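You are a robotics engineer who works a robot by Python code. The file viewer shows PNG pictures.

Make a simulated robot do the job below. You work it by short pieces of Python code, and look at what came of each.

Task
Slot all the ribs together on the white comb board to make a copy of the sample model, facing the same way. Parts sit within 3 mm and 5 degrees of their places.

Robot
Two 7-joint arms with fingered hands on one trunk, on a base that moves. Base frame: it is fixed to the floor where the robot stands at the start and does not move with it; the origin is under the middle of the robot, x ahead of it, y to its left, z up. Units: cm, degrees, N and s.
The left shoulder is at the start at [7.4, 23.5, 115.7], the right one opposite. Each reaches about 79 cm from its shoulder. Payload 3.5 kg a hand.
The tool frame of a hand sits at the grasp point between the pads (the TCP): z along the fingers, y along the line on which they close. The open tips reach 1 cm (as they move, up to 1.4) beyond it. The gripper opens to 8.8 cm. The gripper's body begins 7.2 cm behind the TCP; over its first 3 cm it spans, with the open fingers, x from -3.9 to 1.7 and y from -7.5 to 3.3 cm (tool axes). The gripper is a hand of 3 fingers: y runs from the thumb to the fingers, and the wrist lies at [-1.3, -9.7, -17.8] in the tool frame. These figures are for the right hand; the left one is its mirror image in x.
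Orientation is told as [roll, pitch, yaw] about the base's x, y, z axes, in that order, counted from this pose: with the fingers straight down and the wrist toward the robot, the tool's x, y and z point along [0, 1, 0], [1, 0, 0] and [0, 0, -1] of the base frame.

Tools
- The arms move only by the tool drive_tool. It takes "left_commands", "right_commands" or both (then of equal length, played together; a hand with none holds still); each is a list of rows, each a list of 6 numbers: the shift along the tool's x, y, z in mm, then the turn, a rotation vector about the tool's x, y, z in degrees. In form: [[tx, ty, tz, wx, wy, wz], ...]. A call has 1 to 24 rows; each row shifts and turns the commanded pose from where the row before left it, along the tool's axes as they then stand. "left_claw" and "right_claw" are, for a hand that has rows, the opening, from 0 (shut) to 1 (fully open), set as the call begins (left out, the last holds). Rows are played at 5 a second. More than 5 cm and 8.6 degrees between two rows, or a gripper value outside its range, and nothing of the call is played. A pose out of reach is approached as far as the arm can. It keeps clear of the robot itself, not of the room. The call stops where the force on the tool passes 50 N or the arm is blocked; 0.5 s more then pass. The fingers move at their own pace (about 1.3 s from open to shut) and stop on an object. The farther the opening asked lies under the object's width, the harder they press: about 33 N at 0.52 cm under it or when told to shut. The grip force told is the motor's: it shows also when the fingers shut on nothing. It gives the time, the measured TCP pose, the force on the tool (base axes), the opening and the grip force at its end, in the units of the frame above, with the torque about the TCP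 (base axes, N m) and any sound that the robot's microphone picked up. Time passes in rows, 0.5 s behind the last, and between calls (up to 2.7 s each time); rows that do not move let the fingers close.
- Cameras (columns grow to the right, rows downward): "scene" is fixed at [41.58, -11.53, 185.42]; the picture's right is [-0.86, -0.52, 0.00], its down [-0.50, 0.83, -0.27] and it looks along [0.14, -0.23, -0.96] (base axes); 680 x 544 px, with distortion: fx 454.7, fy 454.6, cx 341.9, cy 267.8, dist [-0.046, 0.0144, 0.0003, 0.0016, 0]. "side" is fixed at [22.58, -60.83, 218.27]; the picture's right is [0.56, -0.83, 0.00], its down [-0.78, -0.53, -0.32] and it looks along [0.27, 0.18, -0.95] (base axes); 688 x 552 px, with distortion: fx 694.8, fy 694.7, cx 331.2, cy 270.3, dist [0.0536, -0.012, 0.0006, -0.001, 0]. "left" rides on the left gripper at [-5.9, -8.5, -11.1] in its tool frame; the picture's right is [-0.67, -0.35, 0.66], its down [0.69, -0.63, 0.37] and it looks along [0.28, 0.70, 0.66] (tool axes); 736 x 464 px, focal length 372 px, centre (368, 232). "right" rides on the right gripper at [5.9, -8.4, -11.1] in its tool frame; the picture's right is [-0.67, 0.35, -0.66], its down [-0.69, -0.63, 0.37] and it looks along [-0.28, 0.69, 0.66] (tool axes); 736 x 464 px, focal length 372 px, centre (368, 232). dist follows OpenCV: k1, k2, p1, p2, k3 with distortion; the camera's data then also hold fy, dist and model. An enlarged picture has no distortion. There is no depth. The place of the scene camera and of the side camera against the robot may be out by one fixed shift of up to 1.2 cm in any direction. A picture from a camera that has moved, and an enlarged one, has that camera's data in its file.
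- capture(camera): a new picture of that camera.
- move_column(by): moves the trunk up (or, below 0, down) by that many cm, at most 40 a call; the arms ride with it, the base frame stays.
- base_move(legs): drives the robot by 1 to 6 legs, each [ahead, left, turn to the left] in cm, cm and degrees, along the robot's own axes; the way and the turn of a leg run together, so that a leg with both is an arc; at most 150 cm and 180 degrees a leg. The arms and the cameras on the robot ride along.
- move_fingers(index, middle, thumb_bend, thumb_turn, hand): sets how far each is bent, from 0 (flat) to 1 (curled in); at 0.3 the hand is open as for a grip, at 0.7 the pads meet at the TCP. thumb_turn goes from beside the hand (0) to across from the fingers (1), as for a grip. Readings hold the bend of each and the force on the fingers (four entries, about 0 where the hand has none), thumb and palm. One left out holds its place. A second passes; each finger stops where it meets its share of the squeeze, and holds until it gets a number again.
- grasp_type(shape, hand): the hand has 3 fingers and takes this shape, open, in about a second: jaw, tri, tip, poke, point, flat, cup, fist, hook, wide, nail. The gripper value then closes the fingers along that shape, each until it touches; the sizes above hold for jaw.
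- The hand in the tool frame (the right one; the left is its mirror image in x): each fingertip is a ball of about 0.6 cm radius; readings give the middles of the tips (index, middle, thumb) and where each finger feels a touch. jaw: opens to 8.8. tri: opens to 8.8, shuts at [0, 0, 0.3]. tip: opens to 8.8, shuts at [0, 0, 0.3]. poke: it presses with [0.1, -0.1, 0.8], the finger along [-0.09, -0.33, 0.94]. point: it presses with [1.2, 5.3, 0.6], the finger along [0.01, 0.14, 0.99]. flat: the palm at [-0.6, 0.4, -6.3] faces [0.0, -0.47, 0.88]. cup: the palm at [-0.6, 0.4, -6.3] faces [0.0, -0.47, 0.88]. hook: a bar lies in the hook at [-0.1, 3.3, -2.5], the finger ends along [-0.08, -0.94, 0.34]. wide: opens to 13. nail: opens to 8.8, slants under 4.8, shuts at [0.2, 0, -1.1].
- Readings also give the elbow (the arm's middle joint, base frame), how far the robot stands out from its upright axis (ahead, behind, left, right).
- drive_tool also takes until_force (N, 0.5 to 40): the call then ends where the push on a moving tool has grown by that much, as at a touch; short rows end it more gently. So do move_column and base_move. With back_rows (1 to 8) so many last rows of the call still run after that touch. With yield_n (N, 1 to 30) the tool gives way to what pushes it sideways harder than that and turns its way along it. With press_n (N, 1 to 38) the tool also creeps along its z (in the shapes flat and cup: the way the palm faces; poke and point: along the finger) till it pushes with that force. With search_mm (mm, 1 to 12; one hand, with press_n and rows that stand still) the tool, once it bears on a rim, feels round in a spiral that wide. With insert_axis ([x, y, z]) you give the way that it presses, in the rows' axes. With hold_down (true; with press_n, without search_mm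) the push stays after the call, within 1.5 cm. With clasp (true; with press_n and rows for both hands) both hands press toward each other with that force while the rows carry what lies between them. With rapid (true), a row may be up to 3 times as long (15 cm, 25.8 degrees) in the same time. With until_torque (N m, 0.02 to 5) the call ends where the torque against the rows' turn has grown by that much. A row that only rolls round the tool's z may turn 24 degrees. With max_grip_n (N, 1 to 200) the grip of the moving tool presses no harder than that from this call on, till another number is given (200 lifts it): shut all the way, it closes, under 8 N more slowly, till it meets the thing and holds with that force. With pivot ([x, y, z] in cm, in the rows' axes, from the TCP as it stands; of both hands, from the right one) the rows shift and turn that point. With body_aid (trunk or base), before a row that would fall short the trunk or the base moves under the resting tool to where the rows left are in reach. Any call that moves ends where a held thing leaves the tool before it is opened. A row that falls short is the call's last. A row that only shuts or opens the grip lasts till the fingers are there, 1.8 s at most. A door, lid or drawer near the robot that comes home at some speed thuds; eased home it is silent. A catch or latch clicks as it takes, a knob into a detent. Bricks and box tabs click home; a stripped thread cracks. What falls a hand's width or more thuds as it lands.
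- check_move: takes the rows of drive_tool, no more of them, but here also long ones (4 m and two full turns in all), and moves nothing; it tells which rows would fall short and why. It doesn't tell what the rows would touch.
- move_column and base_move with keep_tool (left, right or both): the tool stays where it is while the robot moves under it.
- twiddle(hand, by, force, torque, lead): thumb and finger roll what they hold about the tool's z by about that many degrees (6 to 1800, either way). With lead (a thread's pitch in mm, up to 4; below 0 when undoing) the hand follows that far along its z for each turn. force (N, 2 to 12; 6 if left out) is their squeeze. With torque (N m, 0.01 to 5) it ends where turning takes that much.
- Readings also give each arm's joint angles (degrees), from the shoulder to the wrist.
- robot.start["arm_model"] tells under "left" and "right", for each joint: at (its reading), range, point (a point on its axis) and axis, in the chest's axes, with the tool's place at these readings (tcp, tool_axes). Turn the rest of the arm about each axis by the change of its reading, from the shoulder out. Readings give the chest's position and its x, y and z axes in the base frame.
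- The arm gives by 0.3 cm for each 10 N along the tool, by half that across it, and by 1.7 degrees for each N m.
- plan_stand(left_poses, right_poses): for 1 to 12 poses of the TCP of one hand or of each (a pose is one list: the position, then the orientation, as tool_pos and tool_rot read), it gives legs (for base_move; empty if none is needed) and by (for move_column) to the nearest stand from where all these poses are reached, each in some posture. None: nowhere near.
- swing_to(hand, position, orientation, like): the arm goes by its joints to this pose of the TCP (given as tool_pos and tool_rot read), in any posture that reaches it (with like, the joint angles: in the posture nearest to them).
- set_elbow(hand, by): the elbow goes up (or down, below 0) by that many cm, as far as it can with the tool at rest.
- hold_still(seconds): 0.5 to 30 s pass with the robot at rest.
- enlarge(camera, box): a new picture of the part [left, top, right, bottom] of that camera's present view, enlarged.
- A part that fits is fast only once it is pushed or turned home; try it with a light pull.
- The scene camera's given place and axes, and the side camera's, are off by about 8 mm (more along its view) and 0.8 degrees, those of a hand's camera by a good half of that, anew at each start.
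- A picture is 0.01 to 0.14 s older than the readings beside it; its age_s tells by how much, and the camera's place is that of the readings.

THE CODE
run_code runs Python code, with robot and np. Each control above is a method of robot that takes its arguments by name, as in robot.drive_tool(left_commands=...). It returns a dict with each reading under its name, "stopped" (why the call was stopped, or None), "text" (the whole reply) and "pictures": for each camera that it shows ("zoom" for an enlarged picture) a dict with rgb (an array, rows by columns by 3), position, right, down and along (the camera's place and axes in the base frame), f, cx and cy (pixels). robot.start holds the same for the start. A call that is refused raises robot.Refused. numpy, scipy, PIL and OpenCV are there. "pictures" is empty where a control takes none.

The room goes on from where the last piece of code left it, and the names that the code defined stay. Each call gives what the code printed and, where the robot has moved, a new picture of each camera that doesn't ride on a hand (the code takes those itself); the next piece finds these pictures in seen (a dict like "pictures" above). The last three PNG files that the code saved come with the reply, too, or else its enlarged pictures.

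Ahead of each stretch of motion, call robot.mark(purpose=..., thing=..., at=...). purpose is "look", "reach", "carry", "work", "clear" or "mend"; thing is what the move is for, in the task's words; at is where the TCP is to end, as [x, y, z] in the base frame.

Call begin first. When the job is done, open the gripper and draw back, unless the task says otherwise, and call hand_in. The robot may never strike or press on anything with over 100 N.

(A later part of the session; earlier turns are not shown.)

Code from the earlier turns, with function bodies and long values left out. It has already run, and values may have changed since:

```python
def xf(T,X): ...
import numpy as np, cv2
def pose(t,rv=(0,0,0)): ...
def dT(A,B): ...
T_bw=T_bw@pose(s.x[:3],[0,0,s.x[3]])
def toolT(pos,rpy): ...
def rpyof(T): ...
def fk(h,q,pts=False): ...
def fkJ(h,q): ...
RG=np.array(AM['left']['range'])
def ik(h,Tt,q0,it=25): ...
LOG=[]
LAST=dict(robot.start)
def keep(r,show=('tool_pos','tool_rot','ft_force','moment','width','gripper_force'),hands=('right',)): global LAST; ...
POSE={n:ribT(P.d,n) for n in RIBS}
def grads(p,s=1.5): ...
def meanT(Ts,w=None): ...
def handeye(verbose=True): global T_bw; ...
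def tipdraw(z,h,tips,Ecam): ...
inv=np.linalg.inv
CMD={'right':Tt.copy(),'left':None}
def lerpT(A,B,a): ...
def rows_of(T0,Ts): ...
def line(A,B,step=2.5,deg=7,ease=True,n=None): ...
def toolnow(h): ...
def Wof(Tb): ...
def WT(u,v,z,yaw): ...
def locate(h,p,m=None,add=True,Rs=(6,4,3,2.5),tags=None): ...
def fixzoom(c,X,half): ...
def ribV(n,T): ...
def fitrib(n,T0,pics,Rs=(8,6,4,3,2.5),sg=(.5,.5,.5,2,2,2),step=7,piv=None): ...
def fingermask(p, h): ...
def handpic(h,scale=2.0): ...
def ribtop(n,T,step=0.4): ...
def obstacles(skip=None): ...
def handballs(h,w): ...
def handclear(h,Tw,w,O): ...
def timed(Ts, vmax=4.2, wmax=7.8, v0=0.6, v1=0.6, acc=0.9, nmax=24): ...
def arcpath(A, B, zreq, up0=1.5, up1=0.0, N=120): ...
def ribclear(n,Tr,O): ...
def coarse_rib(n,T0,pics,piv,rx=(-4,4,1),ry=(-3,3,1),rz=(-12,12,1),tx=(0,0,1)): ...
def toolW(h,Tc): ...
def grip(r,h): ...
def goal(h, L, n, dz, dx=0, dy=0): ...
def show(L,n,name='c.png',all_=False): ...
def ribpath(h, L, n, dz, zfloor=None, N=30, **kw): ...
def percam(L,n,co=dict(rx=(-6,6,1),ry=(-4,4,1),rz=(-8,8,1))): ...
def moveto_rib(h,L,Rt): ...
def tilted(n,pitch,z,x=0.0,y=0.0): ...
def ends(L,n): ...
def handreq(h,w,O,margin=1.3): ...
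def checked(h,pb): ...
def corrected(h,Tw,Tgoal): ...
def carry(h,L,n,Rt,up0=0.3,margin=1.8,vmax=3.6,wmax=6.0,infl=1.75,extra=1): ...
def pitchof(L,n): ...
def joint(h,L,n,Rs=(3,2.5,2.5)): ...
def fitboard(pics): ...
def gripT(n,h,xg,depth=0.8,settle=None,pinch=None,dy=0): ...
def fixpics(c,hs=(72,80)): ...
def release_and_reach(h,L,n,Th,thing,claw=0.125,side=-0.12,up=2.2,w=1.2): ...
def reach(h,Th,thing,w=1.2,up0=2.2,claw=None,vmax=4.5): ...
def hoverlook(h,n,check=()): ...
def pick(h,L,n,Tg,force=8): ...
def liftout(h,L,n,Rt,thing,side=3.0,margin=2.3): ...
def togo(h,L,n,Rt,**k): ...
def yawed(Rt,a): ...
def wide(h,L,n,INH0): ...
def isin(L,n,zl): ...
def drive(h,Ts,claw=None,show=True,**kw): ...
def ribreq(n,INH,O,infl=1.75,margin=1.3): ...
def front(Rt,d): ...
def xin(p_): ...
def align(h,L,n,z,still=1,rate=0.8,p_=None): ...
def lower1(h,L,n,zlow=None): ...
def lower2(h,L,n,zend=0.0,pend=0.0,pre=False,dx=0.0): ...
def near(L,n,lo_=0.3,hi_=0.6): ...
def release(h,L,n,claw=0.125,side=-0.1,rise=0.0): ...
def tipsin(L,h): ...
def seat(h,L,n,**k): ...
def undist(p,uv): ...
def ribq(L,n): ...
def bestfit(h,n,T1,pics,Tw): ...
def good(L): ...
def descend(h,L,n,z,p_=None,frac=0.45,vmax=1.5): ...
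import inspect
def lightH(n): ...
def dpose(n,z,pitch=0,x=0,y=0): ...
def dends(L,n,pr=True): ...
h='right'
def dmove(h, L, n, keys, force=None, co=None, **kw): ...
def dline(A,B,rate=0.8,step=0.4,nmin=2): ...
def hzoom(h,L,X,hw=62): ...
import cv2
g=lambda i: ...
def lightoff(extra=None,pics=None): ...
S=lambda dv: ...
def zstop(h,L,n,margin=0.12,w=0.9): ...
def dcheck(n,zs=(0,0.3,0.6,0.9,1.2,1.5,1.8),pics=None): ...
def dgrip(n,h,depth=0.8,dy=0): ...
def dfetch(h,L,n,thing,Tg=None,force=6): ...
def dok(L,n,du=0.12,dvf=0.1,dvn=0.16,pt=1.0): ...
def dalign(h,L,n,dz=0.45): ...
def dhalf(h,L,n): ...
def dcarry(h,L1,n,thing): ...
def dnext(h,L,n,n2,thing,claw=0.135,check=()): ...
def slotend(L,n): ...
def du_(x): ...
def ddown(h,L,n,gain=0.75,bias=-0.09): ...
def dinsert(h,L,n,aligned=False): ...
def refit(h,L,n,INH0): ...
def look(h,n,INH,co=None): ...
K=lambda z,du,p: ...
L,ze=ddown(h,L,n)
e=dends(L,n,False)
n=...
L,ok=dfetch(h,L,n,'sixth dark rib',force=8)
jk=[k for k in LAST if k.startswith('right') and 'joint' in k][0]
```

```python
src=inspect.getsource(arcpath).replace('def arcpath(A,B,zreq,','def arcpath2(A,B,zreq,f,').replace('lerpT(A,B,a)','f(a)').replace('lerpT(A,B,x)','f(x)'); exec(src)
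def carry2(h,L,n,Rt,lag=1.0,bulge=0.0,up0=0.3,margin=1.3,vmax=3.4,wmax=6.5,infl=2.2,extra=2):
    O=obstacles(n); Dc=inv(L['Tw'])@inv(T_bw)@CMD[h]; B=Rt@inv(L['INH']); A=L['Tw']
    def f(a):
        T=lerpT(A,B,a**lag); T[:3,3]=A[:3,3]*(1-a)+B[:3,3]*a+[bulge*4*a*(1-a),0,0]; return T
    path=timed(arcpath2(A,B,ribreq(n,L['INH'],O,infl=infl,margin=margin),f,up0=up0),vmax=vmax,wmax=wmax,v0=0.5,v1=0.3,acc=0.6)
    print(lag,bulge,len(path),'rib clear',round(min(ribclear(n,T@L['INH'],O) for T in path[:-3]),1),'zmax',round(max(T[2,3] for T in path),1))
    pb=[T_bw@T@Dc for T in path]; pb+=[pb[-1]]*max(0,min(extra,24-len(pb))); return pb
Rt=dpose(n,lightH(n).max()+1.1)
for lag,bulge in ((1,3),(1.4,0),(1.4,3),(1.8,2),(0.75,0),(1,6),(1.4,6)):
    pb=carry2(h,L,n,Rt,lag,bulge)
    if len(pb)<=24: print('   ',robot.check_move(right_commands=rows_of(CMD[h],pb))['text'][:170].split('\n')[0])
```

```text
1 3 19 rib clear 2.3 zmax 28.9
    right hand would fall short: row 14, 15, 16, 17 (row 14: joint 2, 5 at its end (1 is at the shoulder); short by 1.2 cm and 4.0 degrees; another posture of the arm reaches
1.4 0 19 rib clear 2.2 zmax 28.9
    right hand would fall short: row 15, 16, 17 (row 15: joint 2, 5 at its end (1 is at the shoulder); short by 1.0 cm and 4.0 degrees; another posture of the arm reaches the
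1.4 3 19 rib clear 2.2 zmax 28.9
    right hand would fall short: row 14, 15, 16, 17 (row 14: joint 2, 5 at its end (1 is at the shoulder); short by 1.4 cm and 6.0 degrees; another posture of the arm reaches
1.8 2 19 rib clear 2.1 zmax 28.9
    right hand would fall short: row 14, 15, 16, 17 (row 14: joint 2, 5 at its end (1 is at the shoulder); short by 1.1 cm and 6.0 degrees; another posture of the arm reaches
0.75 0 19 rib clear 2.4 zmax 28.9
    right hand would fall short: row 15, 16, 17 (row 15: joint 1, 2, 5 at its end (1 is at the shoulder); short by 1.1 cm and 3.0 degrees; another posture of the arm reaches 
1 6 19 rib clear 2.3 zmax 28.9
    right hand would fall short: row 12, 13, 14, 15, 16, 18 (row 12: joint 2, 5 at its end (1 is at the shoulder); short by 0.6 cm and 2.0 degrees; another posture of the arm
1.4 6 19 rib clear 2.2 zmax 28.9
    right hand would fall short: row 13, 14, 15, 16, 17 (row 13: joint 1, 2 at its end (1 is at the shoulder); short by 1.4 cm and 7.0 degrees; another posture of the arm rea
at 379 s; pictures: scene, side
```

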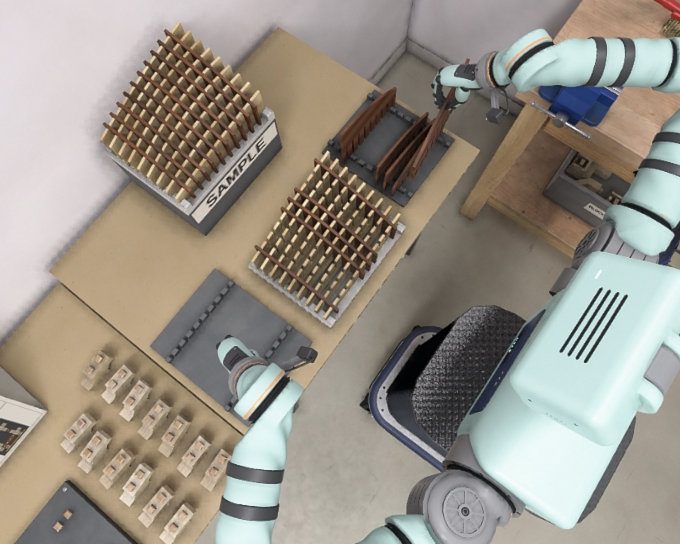

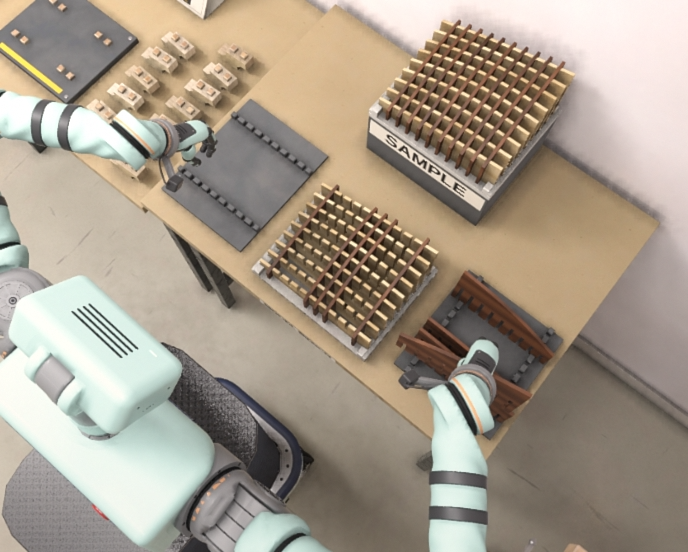

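```python
r=robot.set_elbow(hand='right',by=-11); keep(r); print(r['right_joint angles'],xf(inv(T_bw),r['right_elbow']).round(1),dT(CMD[h],toolnow(h)).round(2)); grip(r,h)
L=look(h,n,L['INH'])
L2=togo(h,L,n,Rt,infl=2.2,margin=1.3,vmax=3.4,wmax=6.5)
if L2 is not None: L=L2; dends(L,n); tipsin(L,h); print(LAST['right_joint angles'],xf(inv(T_bw),LAST['right_elbow']).round(1))
show(L,n)
```

```text
right tool_pos=[51.7, -66.48, 110.38] tool_rot=[0.3, -2.5, -2.7] ft_force=[0.6, -0.6, 0.0] moment=[0.02, -0.02, 0.01] width=0.32 gripper_force=7.7 stopped= None
[-1.3, 112.6, 23.5, 119.1, 110.8, -67.7, 58.1] [-41.9 -46.5  42.1] [ 0.01  0.22  0.13  0.05  0.03 -0.32]
  ff [4.4, 2.5, 0.1, 0.0, 6.9, 0.0] tips [[0.43, 0.53, 0.41], [-0.92, 0.68, 0.32], [-0.11, -0.8, 0.25]] touch [[0.47, 0.25, 0.29], [-0.96, 0.29, 0.29], [-0.05, -0.35, 0.21]]
  look q [0.84, 0.82, 0.79] tool [ -6.31 -30.2   25.96   0.11  -2.32   2.94] moved in hand [-0.03 -0.01 -0.01 -0.06 -0.11  0.42] 
  rib against home [  6.99  20.84  14.19   2.48  -1.54 -82.23]
19 rib clear [4.7, 5.0, 5.4, 5.7, 6.3, 7.1, 7.3, 7.3, 7.4, 6.6, 5.8, 5.2, 3.4, 2.8, 2.9, 2.3, 1.8, 1.2, 0.9] hand clear 12.3
right hand would fall short: row 15, 16, 17 (row 15: joint 2, 5 at its end (1 is at the shoulder); short by 1.2 cm and 4.0 degrees; another posture of the arm reaches the last pose; with body_aid the robot looks for a place from which the rows are in reach)
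right fingertips at the last pose, as now bent (base frame): [[60.8, -44.8, 109.9], [62.2, -44.8, 110.0], [61.2, -46.2, 110.0]]
at 380 s; pictures: scene, side, c.png
```

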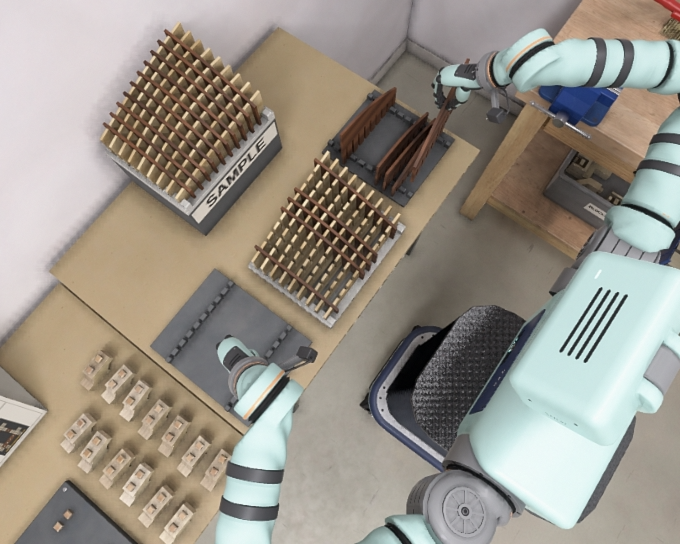

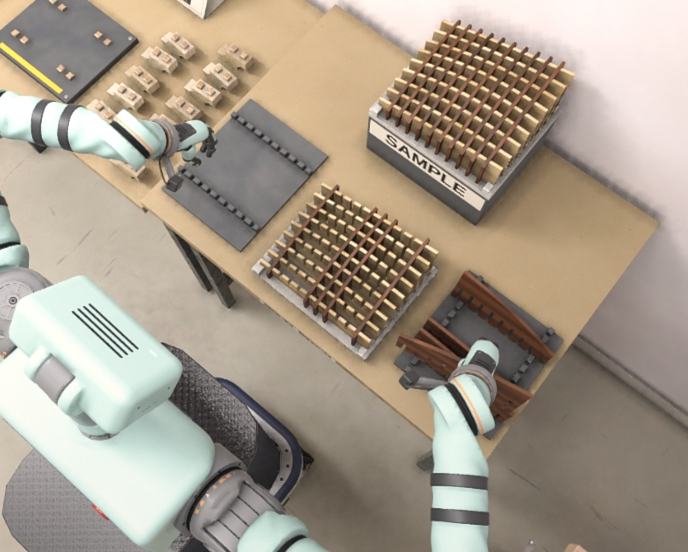

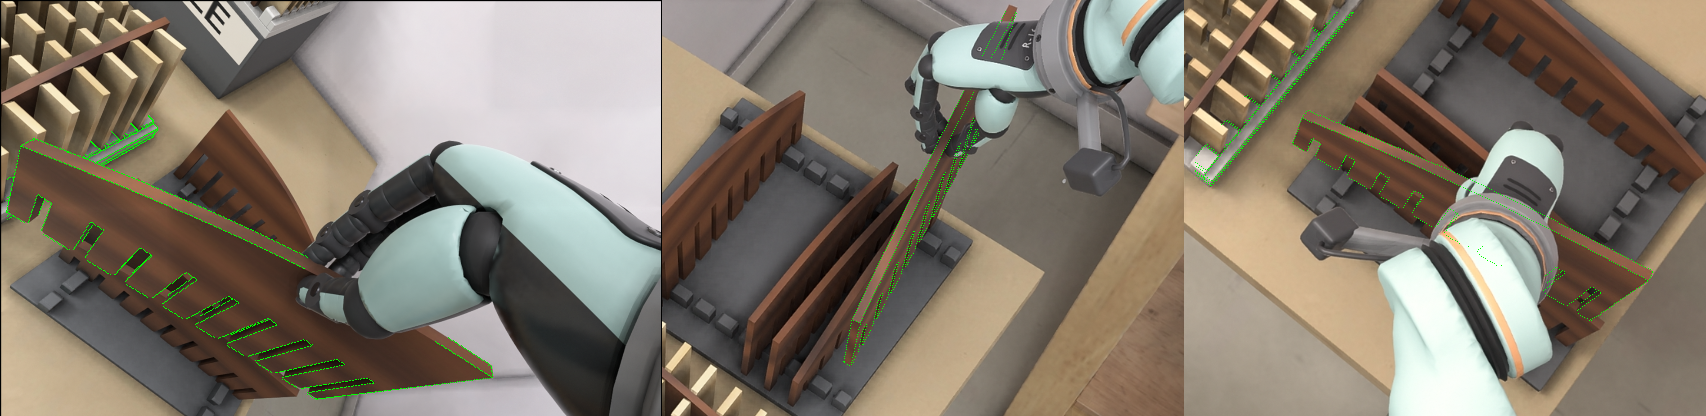

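```python
def chestW():
    T=np.eye(4); T[:3,:3]=np.array(LAST['chest axes']).T; T[:3,3]=LAST['chest position']; u,_,v=np.linalg.svd(T[:3,:3]); T[:3,:3]=u@v; return inv(T_bw)@T
Cw=chestW(); q0=np.array(LAST['right_joint angles']); Tt=fk(h,q0); print('fk',np.r_[(Cw@Tt)[:3,3],rpyof(Cw@Tt)].round(1))
def selfmotion(h,q0,Tt,sgn,N=60,st=4):
    q=q0.copy(); prev=None; out=[]
    for i in range(N):
        T,J,pn=fkJ(h,q); nv=np.linalg.svd(J)[2][-1]
        if prev is None: nv*=sgn*np.sign(nv[0])
        else: nv*=np.sign(nv@prev)
        prev=nv; q=q+nv*st
        for k in range(3):
            T,J,pn=fkJ(h,q); e=np.r_[Tt[:3,3]-T[:3,3],20*cv2.Rodrigues(Tt[:3,:3]@T[:3,:3].T)[0].ravel()]; q=q+np.degrees(np.linalg.pinv(J)@e)
        out.append((q.copy(),xf(Cw,pn[3])))
        if (q<RG[:,0]).any() or (q>RG[:,1]).any(): break
    return out
for s_ in (1,-1):
    for q,e in selfmotion(h,q0,Tt,s_)[::4]: print(s_,q.round(),e.round())
```

```text
fk [ -6.6 -30.3  25.9   0.3  -2.5   2.8]
1 [  1. 113.  21. 119. 111. -67.  58.] [-42. -47.  42.]
1 [ 12. 115.   9. 120. 111. -65.  57.] [-42. -46.  43.]
1 [ 16. 122.   0. 120. 113. -56.  54.] [-43. -45.  46.]
1 [ 15. 130.  -4. 120. 117. -46.  48.] [-43. -42.  49.]
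1 [ 13. 138.  -7. 120. 123. -36.  40.] [-43. -39.  52.]
1 [ 11. 145. -10. 120. 131. -29.  31.] [-43. -37.  54.]
-1 [ -4. 112.  26. 119. 111. -68.  58.] [-42. -47.  42.]
-1 [-15. 112.  38. 118. 110. -69.  58.] [-42. -47.  42.]
-1 [-27. 112.  49. 118. 110. -69.  58.] [-42. -47.  41.]
-1 [-38. 112.  60. 117. 109. -69.  58.] [-42. -47.  41.]
-1 [-49. 112.  71. 117. 108. -70.  59.] [-42. -47.  41.]
-1 [-61. 112.  83. 117. 108. -70.  59.] [-42. -47.  41.]
at 380 s; pictures: none, as the robot has not moved
```

```python
pb=carry2(h,L,n,Rt,1.0,0.0,extra=0)
for dz in (3,5,8,11):
    D=pose([0,0,-dz]); Ts=[pose([0,0,-dz/2])@CMD[h],D@CMD[h]]+[D@T for T in pb]+[pose([0,0,-6])@D@pb[-1],pose([0,0,-12.5])@D@pb[-1]]
    try: rows=rows_of(CMD[h],Ts)
    except Exception as ex:
        rows=[]; prev=CMD[h]
        for T in Ts: d=dT(prev,T); rows.append([*(d[:3]*10),*d[3:]]); prev=T
    print(dz,len(rows),robot.check_move(right_commands=rows)['text'][:400])
```

```text
1.0 0.0 19 rib clear 2.3 zmax 28.9
3 23 right hand would fall short: row 17, 18, 19, 20, 21, 22, 23 (row 17: joint 2, 5 at its end (1 is at the shoulder); short by 1.1 cm and 3.0 degrees; another posture of the arm reaches the last pose; with body_aid the robot looks for a place from which the rows are in reach)
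right fingertips at the last pose, as now bent (base frame): [[60.9, -44.8, 94.4], [62.3, -44.9, 94.5], [61.2, -46.2, 94.5]]
5 23 right hand would fall short: row 17, 18, 19, 20, 21, 22, 23 (row 17: joint 2, 5 at its end (1 is at the shoulder); short by 1.2 cm and 4.0 degrees; another posture of the arm reaches the last pose; with body_aid the robot looks for a place from which the rows are in reach)
right fingertips at the last pose, as now bent (base frame): [[60.9, -44.8, 92.4], [62.3, -44.9, 92.5], [61.2, -46.2, 92.5]]
8 23 right hand would fall short: row 17, 18, 19, 20, 21, 22, 23 (row 17: joint 1, 2, 5 at its end (1 is at the shoulder); short by 1.3 cm and 4.0 degrees; another posture of the arm reaches the last pose; with body_aid the robot looks for a place from which the rows are in reach)
right fingertips at the last pose, as now bent (base frame): [[60.9, -44.8, 89.4], [62.3, -44.9, 89.5], [61.2, -46.2, 89.5]
11 23 right hand would fall short: row 16, 17, 18, 19, 20, 21, 22, 23 (row 16: joint 1, 2, 5 at its end (1 is at the shoulder); short by 0.4 cm and 1.0 degrees; another posture of the arm reaches the last pose; with body_aid the robot looks for a place from which the rows are in reach)
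right fingertips at the last pose, as now bent (base frame): [[60.9, -44.9, 86.4], [62.3, -44.9, 86.5], [61.2, -46.3, 8
at 380 s; pictures: scene, side
```

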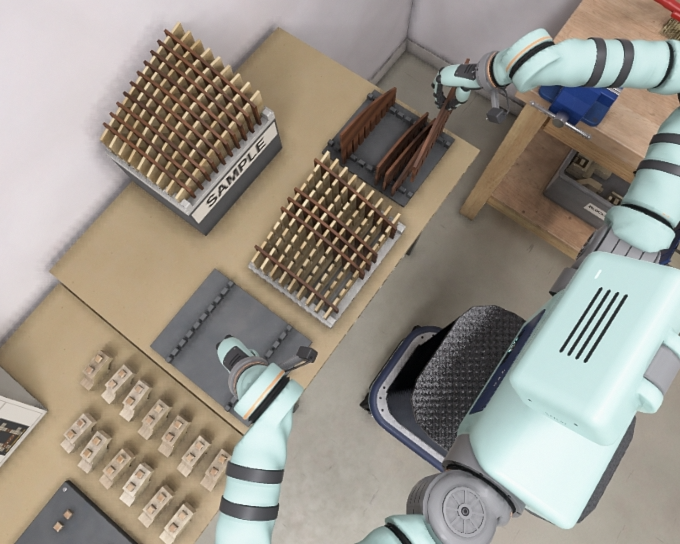

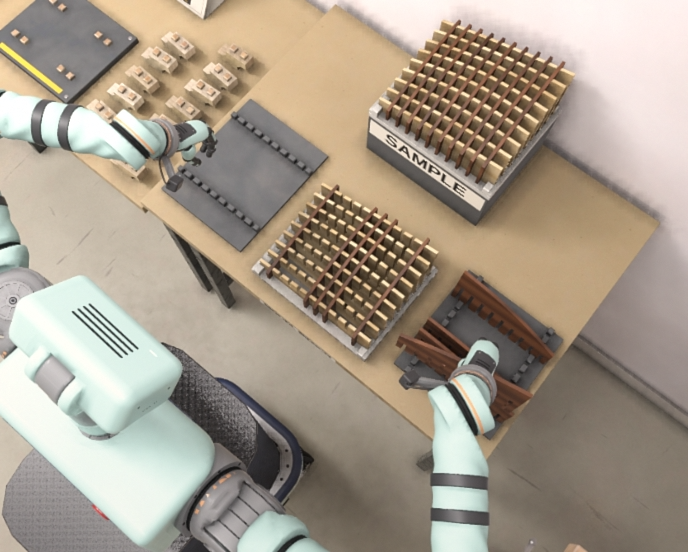

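```python
Tnow=fk(h,q0); O=obstacles(n); Dm=inv(Cw@Tnow)@L['Tw']
def trysw(Tgoal_W,seed):
    q,e,sv,pn=ik(h,inv(Cw)@Tgoal_W@inv(Dm),seed,40); out=[]
    for a in np.linspace(0,1,11):
        T=Cw@fk(h,q0+(q-q0)*a)@Dm; out.append(np.r_[T[:3,3],rpyof(T),ribclear(n,T@L['INH'],O)])
    return q,e,xf(Cw,pn[3]),np.array(out)
pw=[inv(T_bw)@T@inv(inv(L['Tw'])@inv(T_bw)@CMD[h]) for T in pb]
np.set_printoptions(suppress=True,linewidth=160)
for i,seed in ((0,[60,100,-38,120,111,-70,58]),(3,[60,100,-38,115,111,-75,50]),(5,[65,95,-40,110,115,-80,45]),(18,[85,55,-46,88,138,-95,-8])):
    q,e,el,out=trysw(pw[i],seed); print(i,q.round(),round(e,2),el.round()); print(out[::2].round(1))
sw=[(a['clock'],b['clock'],np.round(a['right_joint angles']),np.round(b['right_joint angles'])) for a,b in zip(LOG[:-1],LOG[1:]) if 'right_joint angles' in a and 'right_joint angles' in b and np.abs(np.array(a['right_joint angles'])-b['right_joint angles']).max()>110]; print(sw)
```

```text
0 [ 60. 109. -36. 123. 110. -71.  59.] 0.0 [-41. -47.  41.]
[[ -6.3 -30.2  26.    0.1  -2.3   2.9   4.6]
 [ -6.4 -30.6  26.   -0.1  -2.5   2.5   4.7]
 [ -6.4 -30.8  26.   -0.1  -2.6   2.4   4.7]
 [ -6.3 -30.8  26.    0.1  -2.6   2.6   4.7]
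 [ -6.3 -30.5  26.1   0.1  -2.5   3.1   4.7]
 [ -6.2 -30.   26.1   0.1  -2.3   3.8   4.7]]
3 [ 62. 104. -34. 120. 114. -73.  51.] 0.0 [-39. -47.  39.]
[[ -6.3 -30.2  26.    0.1  -2.3   2.9   4.6]
 [ -6.3 -30.6  26.2   0.4  -2.7   3.6   4.8]
 [ -6.2 -30.5  26.4   0.8  -2.9   4.9   4.9]
 [ -5.9 -29.9  26.5   1.1  -3.    7.    5. ]
 [ -5.7 -28.9  26.7   1.   -2.8   9.7   5.2]
 [ -5.4 -27.5  27.    0.4  -2.6  13.    5.7]]
5 [ 65.  97. -35. 117. 119. -75.  41.] 0.0 [-36. -47.  38.]
[[ -6.3 -30.2  26.    0.1  -2.3   2.9   4.6]
 [ -6.2 -30.7  26.3   1.   -2.9   4.7   4.8]
 [ -5.9 -30.2  26.5   1.9  -3.2   7.8   4.9]
 [ -5.4 -28.9  26.6   2.4  -3.4  12.3   5. ]
 [ -4.8 -26.9  26.9   2.1  -3.3  17.9   5.8]
 [ -4.4 -24.5  27.4   0.6  -2.9  24.3   7.1]]
18 [  78.   53.  -34.   84.  140. -104.   -3.] 0.0 [-19. -35.  29.]
[[ -6.3 -30.2  26.    0.1  -2.3   2.9   4.6]
 [ -5.3 -33.2  26.    4.9  -2.7   7.2   3.9]
 [ -3.3 -31.9  24.5   9.6  -3.2  18.7   3.1]
 [ -0.8 -26.4  23.5  11.4  -5.2  36.6   2.7]
 [  1.  -18.   24.    8.2  -7.   59.4   1.4]
 [  1.1  -8.4  25.9   0.8  -4.9  85.1   0.9]]
[(2.0, 7.5, array([ 107.,   76.,  -69.,  132., -132.,  102., -130.]), array([ 88.,  34., -48.,  69., 129., -96., -10.])), (160.1, 163.8, array([ 62., 112., -82., 124.,  60., -33.,  71.]), array([ 79.,  58., -68.,  69., 147., -80., -44.]))]
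at 380 s; pictures: none, as the robot has not moved
```

```python
q,e,el,out=trysw(pw[3],[62,104,-34,120,114,-73,51]); T=pb[3]
r=robot.swing_to(hand='right',position=[float(x) for x in T[:3,3]],orientation=[float(x) for x in rpyof(T)],like=[float(x) for x in q]); keep(r); grip(r,h)
CMD[h]=T.copy(); print(r['clock'],r['right_joint angles'],xf(inv(T_bw),r['right_elbow']).round(1),dT(CMD[h],toolnow(h)).round(2))
L=look(h,n,L['INH']); tipsin(L,h)
if good(L):
    L2=togo(h,L,n,Rt,infl=2.2,margin=1.3,vmax=3.4,wmax=6.5)
    if L2 is not None: L=L2; dends(L,n); tipsin(L,h); print(LAST['right_joint angles'],xf(inv(T_bw),LAST['right_elbow']).round(1))
show(L,n)
```

```text
right tool_pos=[52.76, -63.94, 111.46] tool_rot=[0.5, -2.5, 7.4] ft_force=[0.7, 0.3, -1.0] moment=[0.0, 0.02, 0.02] width=0.37 gripper_force=7.9 stopped= None
  ff [5.0, 1.9, 0.0, 0.0, 6.8, 0.0] tips [[0.39, 0.47, 0.32], [-0.92, 0.68, 0.32], [-0.11, -0.8, 0.25]] touch [[0.47, 0.19, 0.34], [-0.96, 0.3, 0.25], [-0.12, -0.39, 0.2]]
383.0 [60.0, 103.5, -31.9, 120.6, 114.4, -74.2, 51.6] [-38.9 -47.6  39.4] [ 0.15  0.02  0.08  0.25  0.1  -0.1 ]
  look q [0.89, 0.79, 0.72] tool [ -5.52 -27.56  26.99   0.59  -2.41  12.92] moved in hand [-0.01  0.02  0.03 -0.66 -0.52 -1.18] 
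  rib against home [  6.27  18.12  15.26   1.27  -1.63 -73.42]
  tips in rib [[-0.75, -0.59, 10.67], [-2.07, -0.71, 10.68], [-1.17, 0.72, 10.64]]
17 rib clear [6.1, 6.9, 7.6, 8.2, 8.7, 8.3, 8.2, 7.3, 6.4, 5.6, 3.7, 2.8, 2.9, 2.4, 1.8, 1.2, 0.9] hand clear 12.2
right ft_force=[0.2, 0.3, -1.5] moment=[0.02, 0.02, -0.02] width=0.37 gripper_force=8.2 stopped= None
  at [ 1.21 -8.1  25.9   0.09 -4.69 86.29] off cmd [-0.02  0.15 -0.03 -0.21 -0.   -0.17] rows 19 t 386.8
  ff [4.8, 2.2, 0.0, 0.1, 6.9, 0.0] tips [[0.39, 0.47, 0.32], [-0.92, 0.68, 0.32], [-0.11, -0.8, 0.25]] touch [[0.39, 0.1, 0.38], [-0.96, 0.21, 0.23], [-0.11, -0.43, 0.22]]
  look q [0.89, 0.84, 0.76] tool [ 1.17 -8.12 25.88 -0.01 -4.82 86.2 ] moved in hand [-0.03  0.01 -0.01  0.37 -0.39  1.4 ] 
  rib against home [-0.07 -0.2  14.11 -0.14 -0.14  1.21]
  ends against home (along, across, up): [[-0.07, -0.44, 14.09], [-0.07, 0.03, 14.14]]
  far (du,dv,dz) [ 0.07  0.41 14.09] near [ 0.07 -0.   14.14] roll,pitch,yaw [-0.14 -0.14  1.21]
  tips in rib [[-0.73, -0.61, 10.68], [-2.06, -0.7, 10.7], [-1.12, 0.7, 10.65]]
[78.4, 53.7, -36.1, 86.1, 140.1, -101.9, -4.4] [-18.7 -35.3  30. ]
at 387 s; pictures: scene, side, c.png
```

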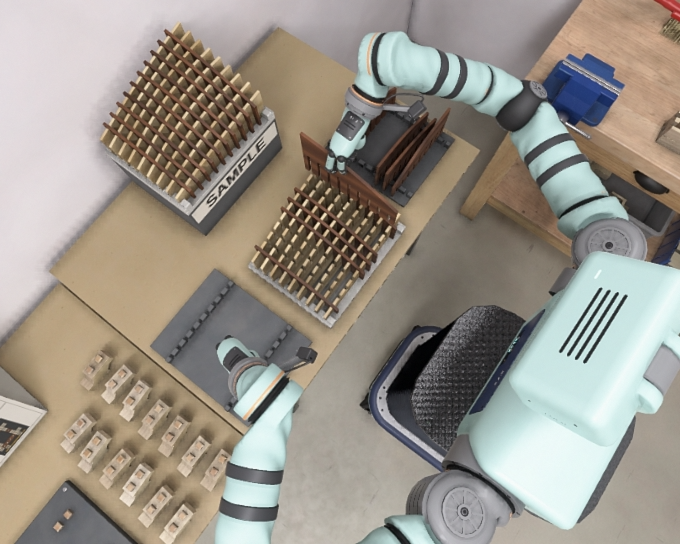

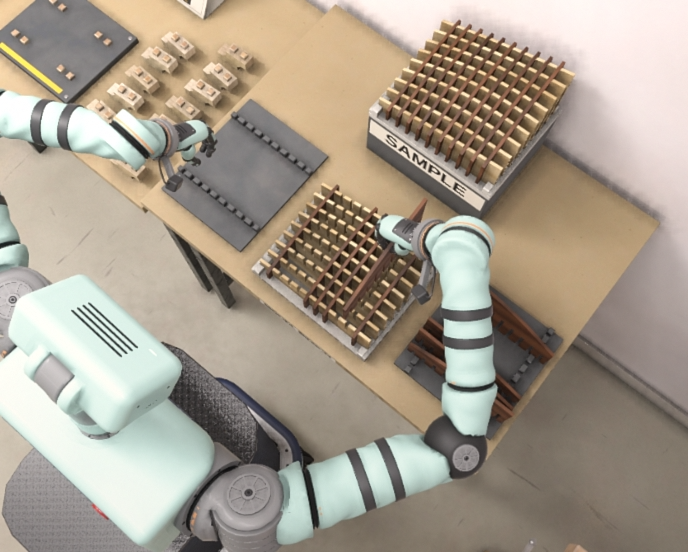

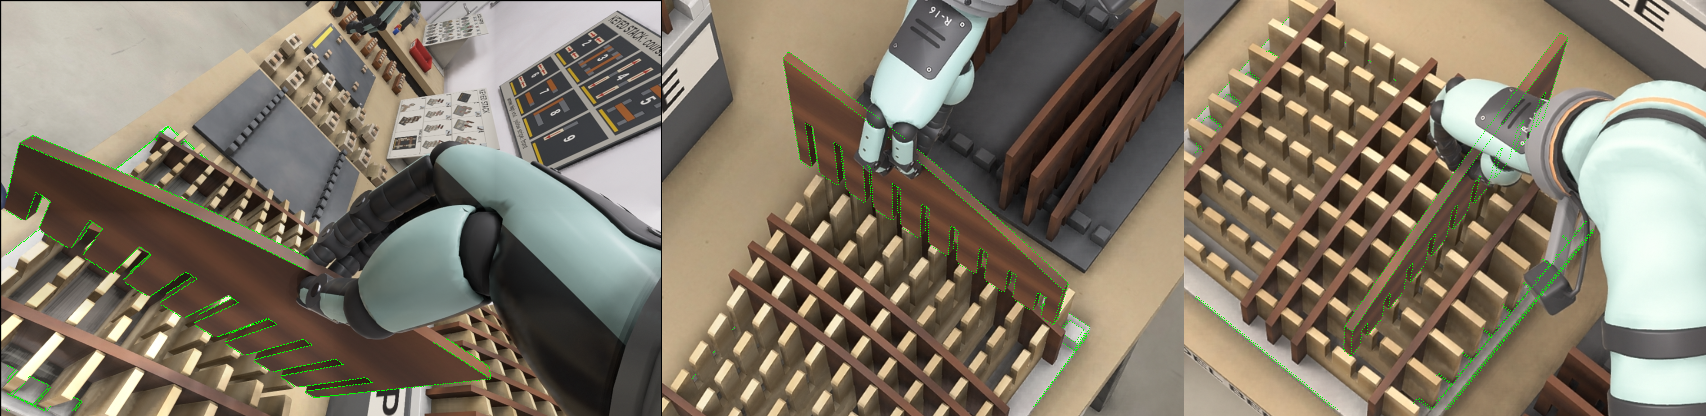

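```python
L,ok=dinsert(h,L,n); print(ok); tipsin(L,h); show(L,n)
```

```text
right ft_force=[-1.2, 0.2, -0.6] moment=[0.0, 0.0, 0.0] width=0.35 gripper_force=8.0 stopped= None
  at [ 1.3  -8.29 25.26 -0.16 -4.32 84.92] off cmd [-0.2   0.17 -0.03  0.03 -0.12  0.  ] rows 3 t 387.8
  ff [4.6, 2.1, 0.0, 0.0, 6.8, 0.0] tips [[0.39, 0.47, 0.32], [-0.92, 0.68, 0.32], [-0.11, -0.8, 0.25]] touch [[0.37, 0.12, 0.29], [-1.08, 0.3, 0.36], [-0.07, -0.44, 0.15]]
  look q [0.85, 0.82, 0.78] tool [ 1.13 -8.34 25.24 -0.13 -4.46 84.96] moved in hand [ 0.   -0.   -0.   -0.13  0.04 -0.  ] 
  rib against home [-0.04  0.04 13.48  0.1  -0.01 -0.04]
  far (du,dv,dz) [ 0.04 -0.05 13.47] near [ 0.04 -0.04 13.48] roll,pitch,yaw [ 0.1  -0.01 -0.04]
right ft_force=[-0.8, -1.1, 0.1] moment=[0.01, -0.01, -0.02] width=0.32 gripper_force=7.9 stopped= None
  at [ 1.06 -8.34 18.59 -0.02 -4.42 84.92] off cmd [-0.01  0.06  0.11  0.04  0.02  0.04] rows 16 t 391.5
  ff [4.9, 2.1, 0.0, 0.0, 7.0, 0.1] tips [[0.39, 0.47, 0.32], [-0.92, 0.68, 0.32], [-0.11, -0.8, 0.25]] touch [[0.42, 0.19, 0.27], [-1.05, 0.32, 0.33], [-0.12, -0.41, 0.11]]
  look q [0.86, 0.82, 0.83] tool [ 1.01 -8.28 18.67 -0.17 -4.49 84.97] moved in hand [ 0.01  0.    0.   -0.57  0.56 -0.53] 
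  rib against home [-0.03 -0.14  6.9  -0.5   0.59 -0.56]
  far (du,dv,dz) [0.03 0.05 6.99] near [0.03 0.24 6.8 ] roll,pitch,yaw [-0.5   0.59 -0.56]
stop at 1.6 slot ends [[-0.04, 0.02, 6.97], [-0.01, 0.18, 6.82]]
right ft_force=[0.9, 0.7, -1.2] moment=[-0.01, -0.01, -0.01] width=0.25 gripper_force=8.3 stopped= None
  at [ 1.15 -8.41 13.36  0.53 -3.61 85.22] off cmd [-0.02  0.04  0.03  0.3   0.01  0.26] rows 16 t 395.1
  ff [4.1, 2.7, 0.0, 0.0, 6.6, 0.0] tips [[0.52, 0.62, 0.35], [-0.92, 0.68, 0.32], [-0.11, -0.8, 0.25]] touch [[0.4, 0.12, 0.3], [-1.01, 0.34, 0.28], [-0.04, -0.43, 0.21]]
  look q [0.94, 0.89, 0.87] tool [ 1.05 -8.3  13.37  0.47 -3.76 85.36] moved in hand [ 0.01 -0.02 -0.01 -0.05  0.57  0.05] 
  rib against home [-0.04 -0.01  1.59  0.13  0.47 -0.07]
  far (du,dv,dz) [ 0.04 -0.01  1.67] near [0.04 0.02 1.51] roll,pitch,yaw [ 0.13  0.47 -0.07]
True
  tips in rib [[-0.63, -0.75, 10.67], [-2.07, -0.7, 10.68], [-1.15, 0.72, 10.67]]
at 395 s; pictures: scene, side, c.png
```

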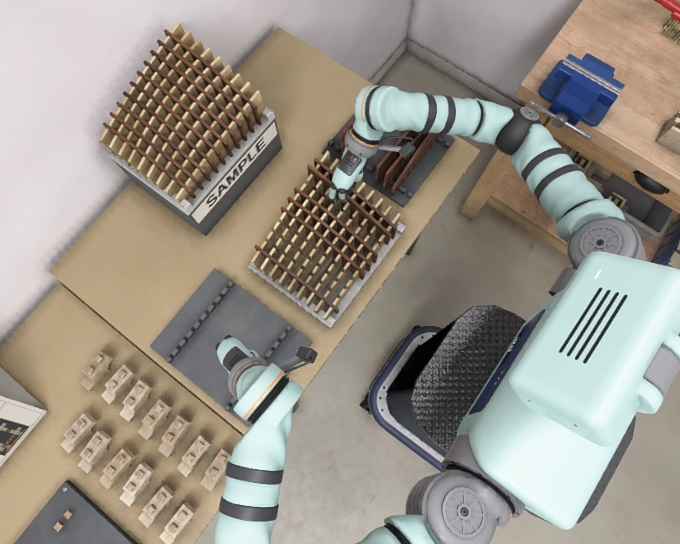

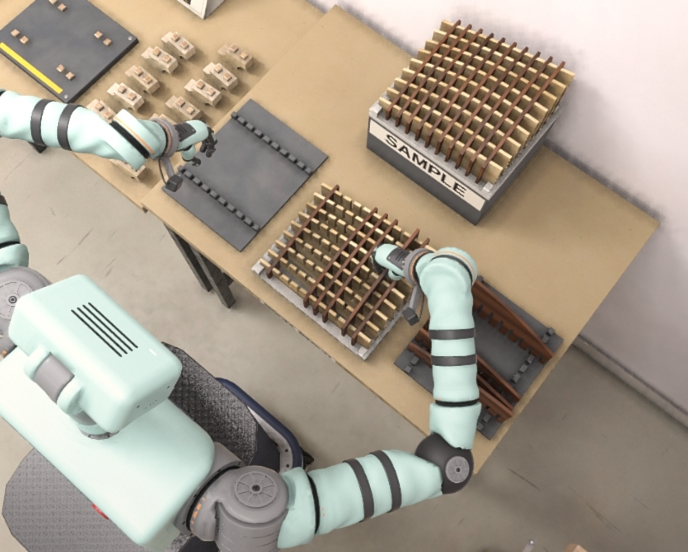

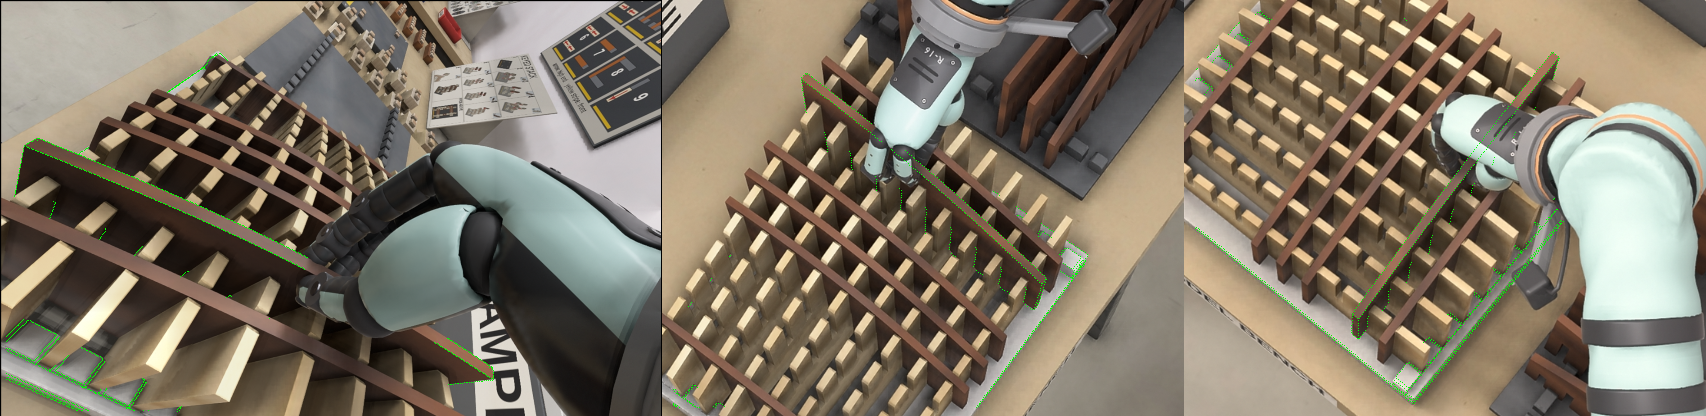

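```python
def rawrows(T0,Ts):
    rows=[]; prev=T0
    for T in Ts: d=dT(prev,T); rows.append([float(x) for x in (*(d[:3]*10),*d[3:])]); prev=T
    return rows
def planfull(h,n,Tg=None):
    Tg=dgrip(n,h) if Tg is None else Tg; INH=inv(Tg)@POSE[n]; O=obstacles(n); B=dpose(n,lightH(n).max()+1.1)@inv(INH)
    full=arcpath(Tg,B,ribreq(n,INH,O,infl=2.2,margin=1.8),up0=2.5); return [Tg]+timed(full,vmax=4.5,wmax=9,v0=4,v1=4)+[dpose(n,1.5)@inv(INH)]
def precheck(h,n,pre=()):
    Ts=[T_bw@T for T in list(pre)+planfull(h,n)]; t=robot.check_move(**{h+'_commands':rawrows(CMD[h],Ts)})['text']; print('  precheck',n,len(Ts),t.split('\n')[0][:300]); return t.startswith('every')
L2=dnext(h,L,n,'D8','seventh dark rib')
if L2 is not None: L=L2; n='D8'; print(LAST['right_joint angles']); precheck(h,n)
show(L,n)
```

```text
right ft_force=[0.0, 1.1, 0.3] moment=[-0.02, 0.0, 0.01] width=1.02 gripper_force=0.0 stopped= None
  at [ 1.13 -8.38 13.63  0.53 -3.63 85.33] off cmd [-0.    0.07  0.07  0.28  0.01  0.16] rows 4 t 397.2
  ff [0.1, 0.0, 0.1, 0.0, 0.0, 0.1] tips [[0.54, 1.2, 0.4], [-1.04, 1.19, 0.37], [-0.06, -1.31, 0.28]] touch None
  placed D9 [(136, 137, 0.13, 0.92), (121, 136, 0.16, 0.88)] against home [ 0.01  0.   -0.05 -0.1  -0.14  0.02]
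16 hand clear [1.2, 2.6, 3.1, 2.8, 2.5, 2.6, 3.4, 3.9, 3.6, 3.4, 3.3, 2.8, 2.1, 1.7, 1.4, 1.3]
right ft_force=[0.5, 0.5, 1.1] moment=[-0.02, 0.01, 0.01] width=1.02 gripper_force=0.0 stopped= None
  at [ -4.43 -31.72  11.88   0.03  -2.4   -3.05] off cmd [-0.02 -0.06  0.02 -0.1   0.03  0.05] rows 16 t 400.6
cam fit {'n': 1548, 'tot': 1568, 'med': 0.3, 'in1': 0.86} tool in W [ -4.51 -31.64  11.88   0.12  -2.23  -2.99] minus predicted [-0.08  0.08 -0.  ]
  target D8 [(567, 572, 0.24, 0.96), (178, 183, 0.28, 0.93), (176, 184, 0.16, 0.91)] against model [-0.   -0.01  0.01 -0.05  0.02  0.03]
  placed D9 [(146, 146, 0.1, 0.96), (134, 135, 0.14, 0.96)] against home [ 0.01  0.01 -0.05 -0.04 -0.17 -0.01]
  joint [(1954, 0.28, 0.86), (262, 0.19, 0.94), (251, 0.14, 0.92)] [-0.   -0.01  0.01 -0.05  0.06  0.01] tool [ -4.51 -31.64  11.88   0.09  -2.23  -2.99] cmd [ -4.37 -31.7   11.91   0.    -2.3   -3.  ]
grip clear 1.02
[29.0, 94.9, -24.6, 123.7, 78.4, -66.0, 72.9]
  precheck D8 15 every row is in reach
at 401 s; pictures: scene, side, c.png
```

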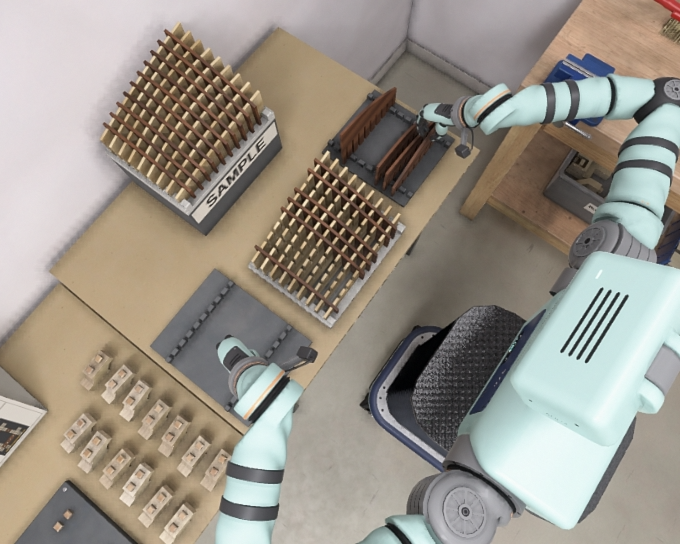

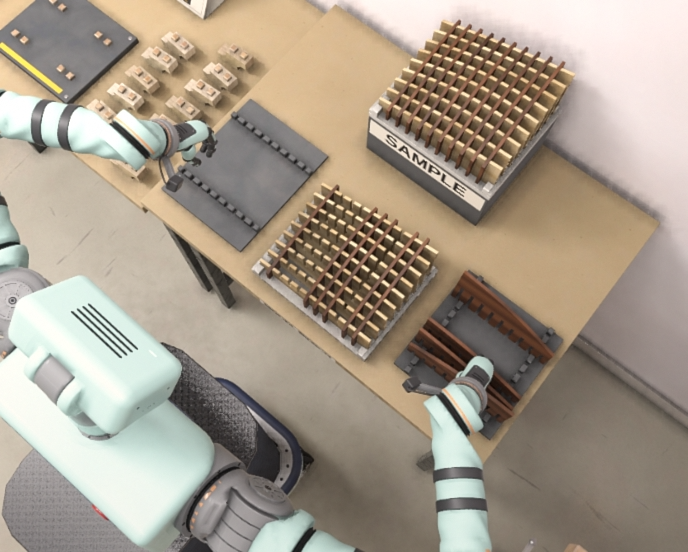

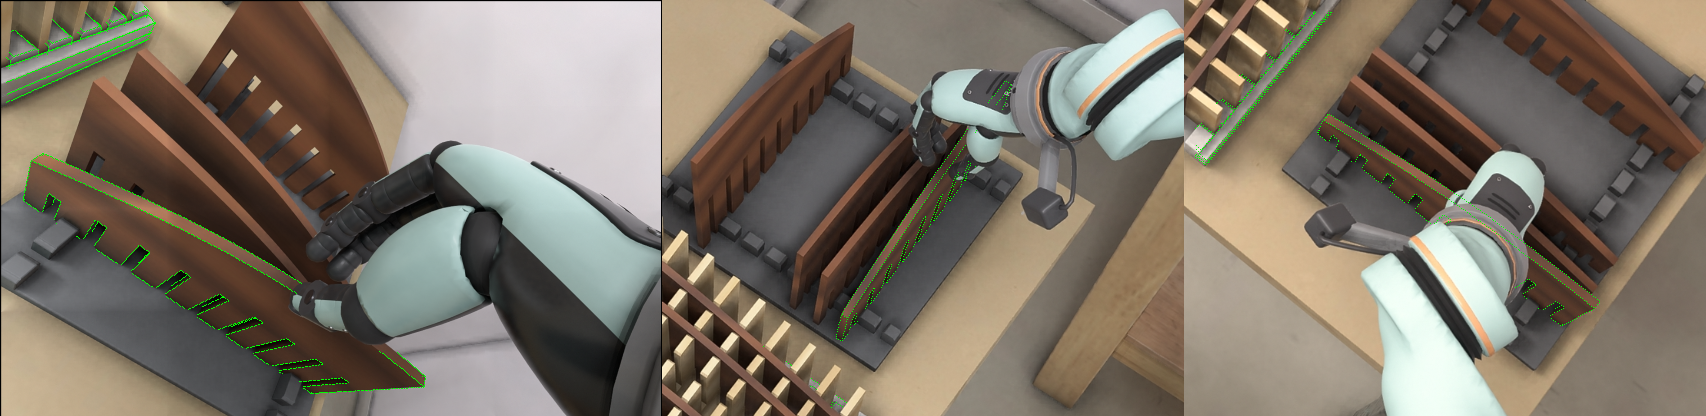

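```python
L,ok=dfetch(h,L,n,'seventh dark rib',force=7.5); print(ok,LAST['right_joint angles'])
if L.get('pics'): show(L,n)
```

```text
right ft_force=[-0.5, 0.1, 0.4] moment=[0.06, -0.01, 0.0] width=1.02 gripper_force=0.1 stopped= None
  at [ -4.32 -31.67   9.37   0.09  -2.28  -2.98] off cmd [ 0.07 -0.09 -0.03  0.09  0.19 -0.03] rows 4 t 402.0
right ft_force=[1.2, -0.5, 0.1] moment=[-0.04, -0.02, 0.05] width=0.15 gripper_force=7.3 stopped= None
  at [ -4.31 -31.66   9.37   0.11  -2.28  -2.97] off cmd [ 0.09 -0.08 -0.03  0.08  0.21 -0.03] rows 2 t 403.1
  ff [5.3, 2.2, 0.0, 0.0, 7.5, 0.0] tips [[0.46, 0.54, 0.33], [-0.95, 0.68, 0.31], [-0.02, -0.84, 0.18]] touch [[0.51, 0.2, 0.41], [-0.88, 0.16, 0.31], [0.01, -0.37, 0.12]]
8 rib clear [0.0, 0.1, 1.5, 1.7, 1.7, 1.9, 2.4, 2.8]
right ft_force=[0.4, 0.3, 0.0] moment=[0.01, -0.01, 0.02] width=0.02 gripper_force=8.1 stopped= None
  at [ -3.97 -30.07  19.9    0.01  -2.11   0.72] off cmd [ 0.16  0.03 -0.11  0.25  0.1   0.11] rows 8 t 405.1
  ff [5.4, 2.4, 0.0, 0.0, 7.7, 0.0] tips [[0.51, 0.49, 0.46], [-1.0, 0.69, 0.32], [-0.06, -0.9, 0.34]] touch [[0.65, 0.13, 0.35], [-1.02, 0.31, 0.3], [-0.06, -0.38, 0.33]]
  look q [0.85, 0.86, 0.85] tool [ -4.09 -30.11  19.89   0.01  -2.12   0.71] moved in hand [-0.04  0.06 -0.14  1.27  0.33  2.22] 
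  rib against home [  4.5   32.65  10.01   1.4   -0.75 -84.05]
  tips in rib [[-0.69, -0.64, 8.65], [-2.21, -0.7, 8.79], [-1.13, 0.8, 8.68]]
19 rib clear [3.2, 3.5, 3.0, 3.1, 3.8, 4.4, 4.8, 4.9, 4.5, 3.8, 2.9, 3.0, 2.9, 2.8, 2.7, 2.3, 1.6, 1.1, 0.9] hand clear 9.1
right ft_force=[-0.1, 0.9, -0.4] moment=[-0.01, -0.01, 0.03] width=0.02 gripper_force=7.4 stopped= None
  at [ 1.44  3.85 20.87  0.32 -3.55 84.86] off cmd [-0.15  0.1  -0.01  0.18 -0.06 -0.  ] rows 21 t 409.8
  ff [5.7, 2.1, 0.0, 0.0, 7.6, 0.0] tips [[0.51, 0.49, 0.46], [-1.0, 0.69, 0.32], [0.17, -0.96, 0.28]] touch [[0.54, 0.14, 0.39], [-0.97, 0.23, 0.31], [0.07, -0.47, 0.32]]
  look q [0.88, 0.96, 0.8] tool [ 1.31  3.87 20.84  0.44 -3.69 84.86] moved in hand [ 0.02  0.02  0.02  0.47 -0.28 -1.44] 
  rib against home [-0.1  -0.16 10.98  0.28 -0.22 -1.33]
  ends against home (along, across, up): [[-0.1, 0.09, 10.94], [-0.11, -0.42, 11.02]]
  far (du,dv,dz) [ 0.1  -0.06 10.95] near [ 0.11  0.38 11.02] roll,pitch,yaw [ 0.28 -0.22 -1.33]
  tips in rib [[-0.7, -0.65, 8.64], [-2.21, -0.74, 8.79], [-0.94, 0.83, 8.72]]
True [78.1, 34.8, -37.0, 84.6, 120.6, -97.6, 4.2]
at 410 s; pictures: scene, side, c.png
```

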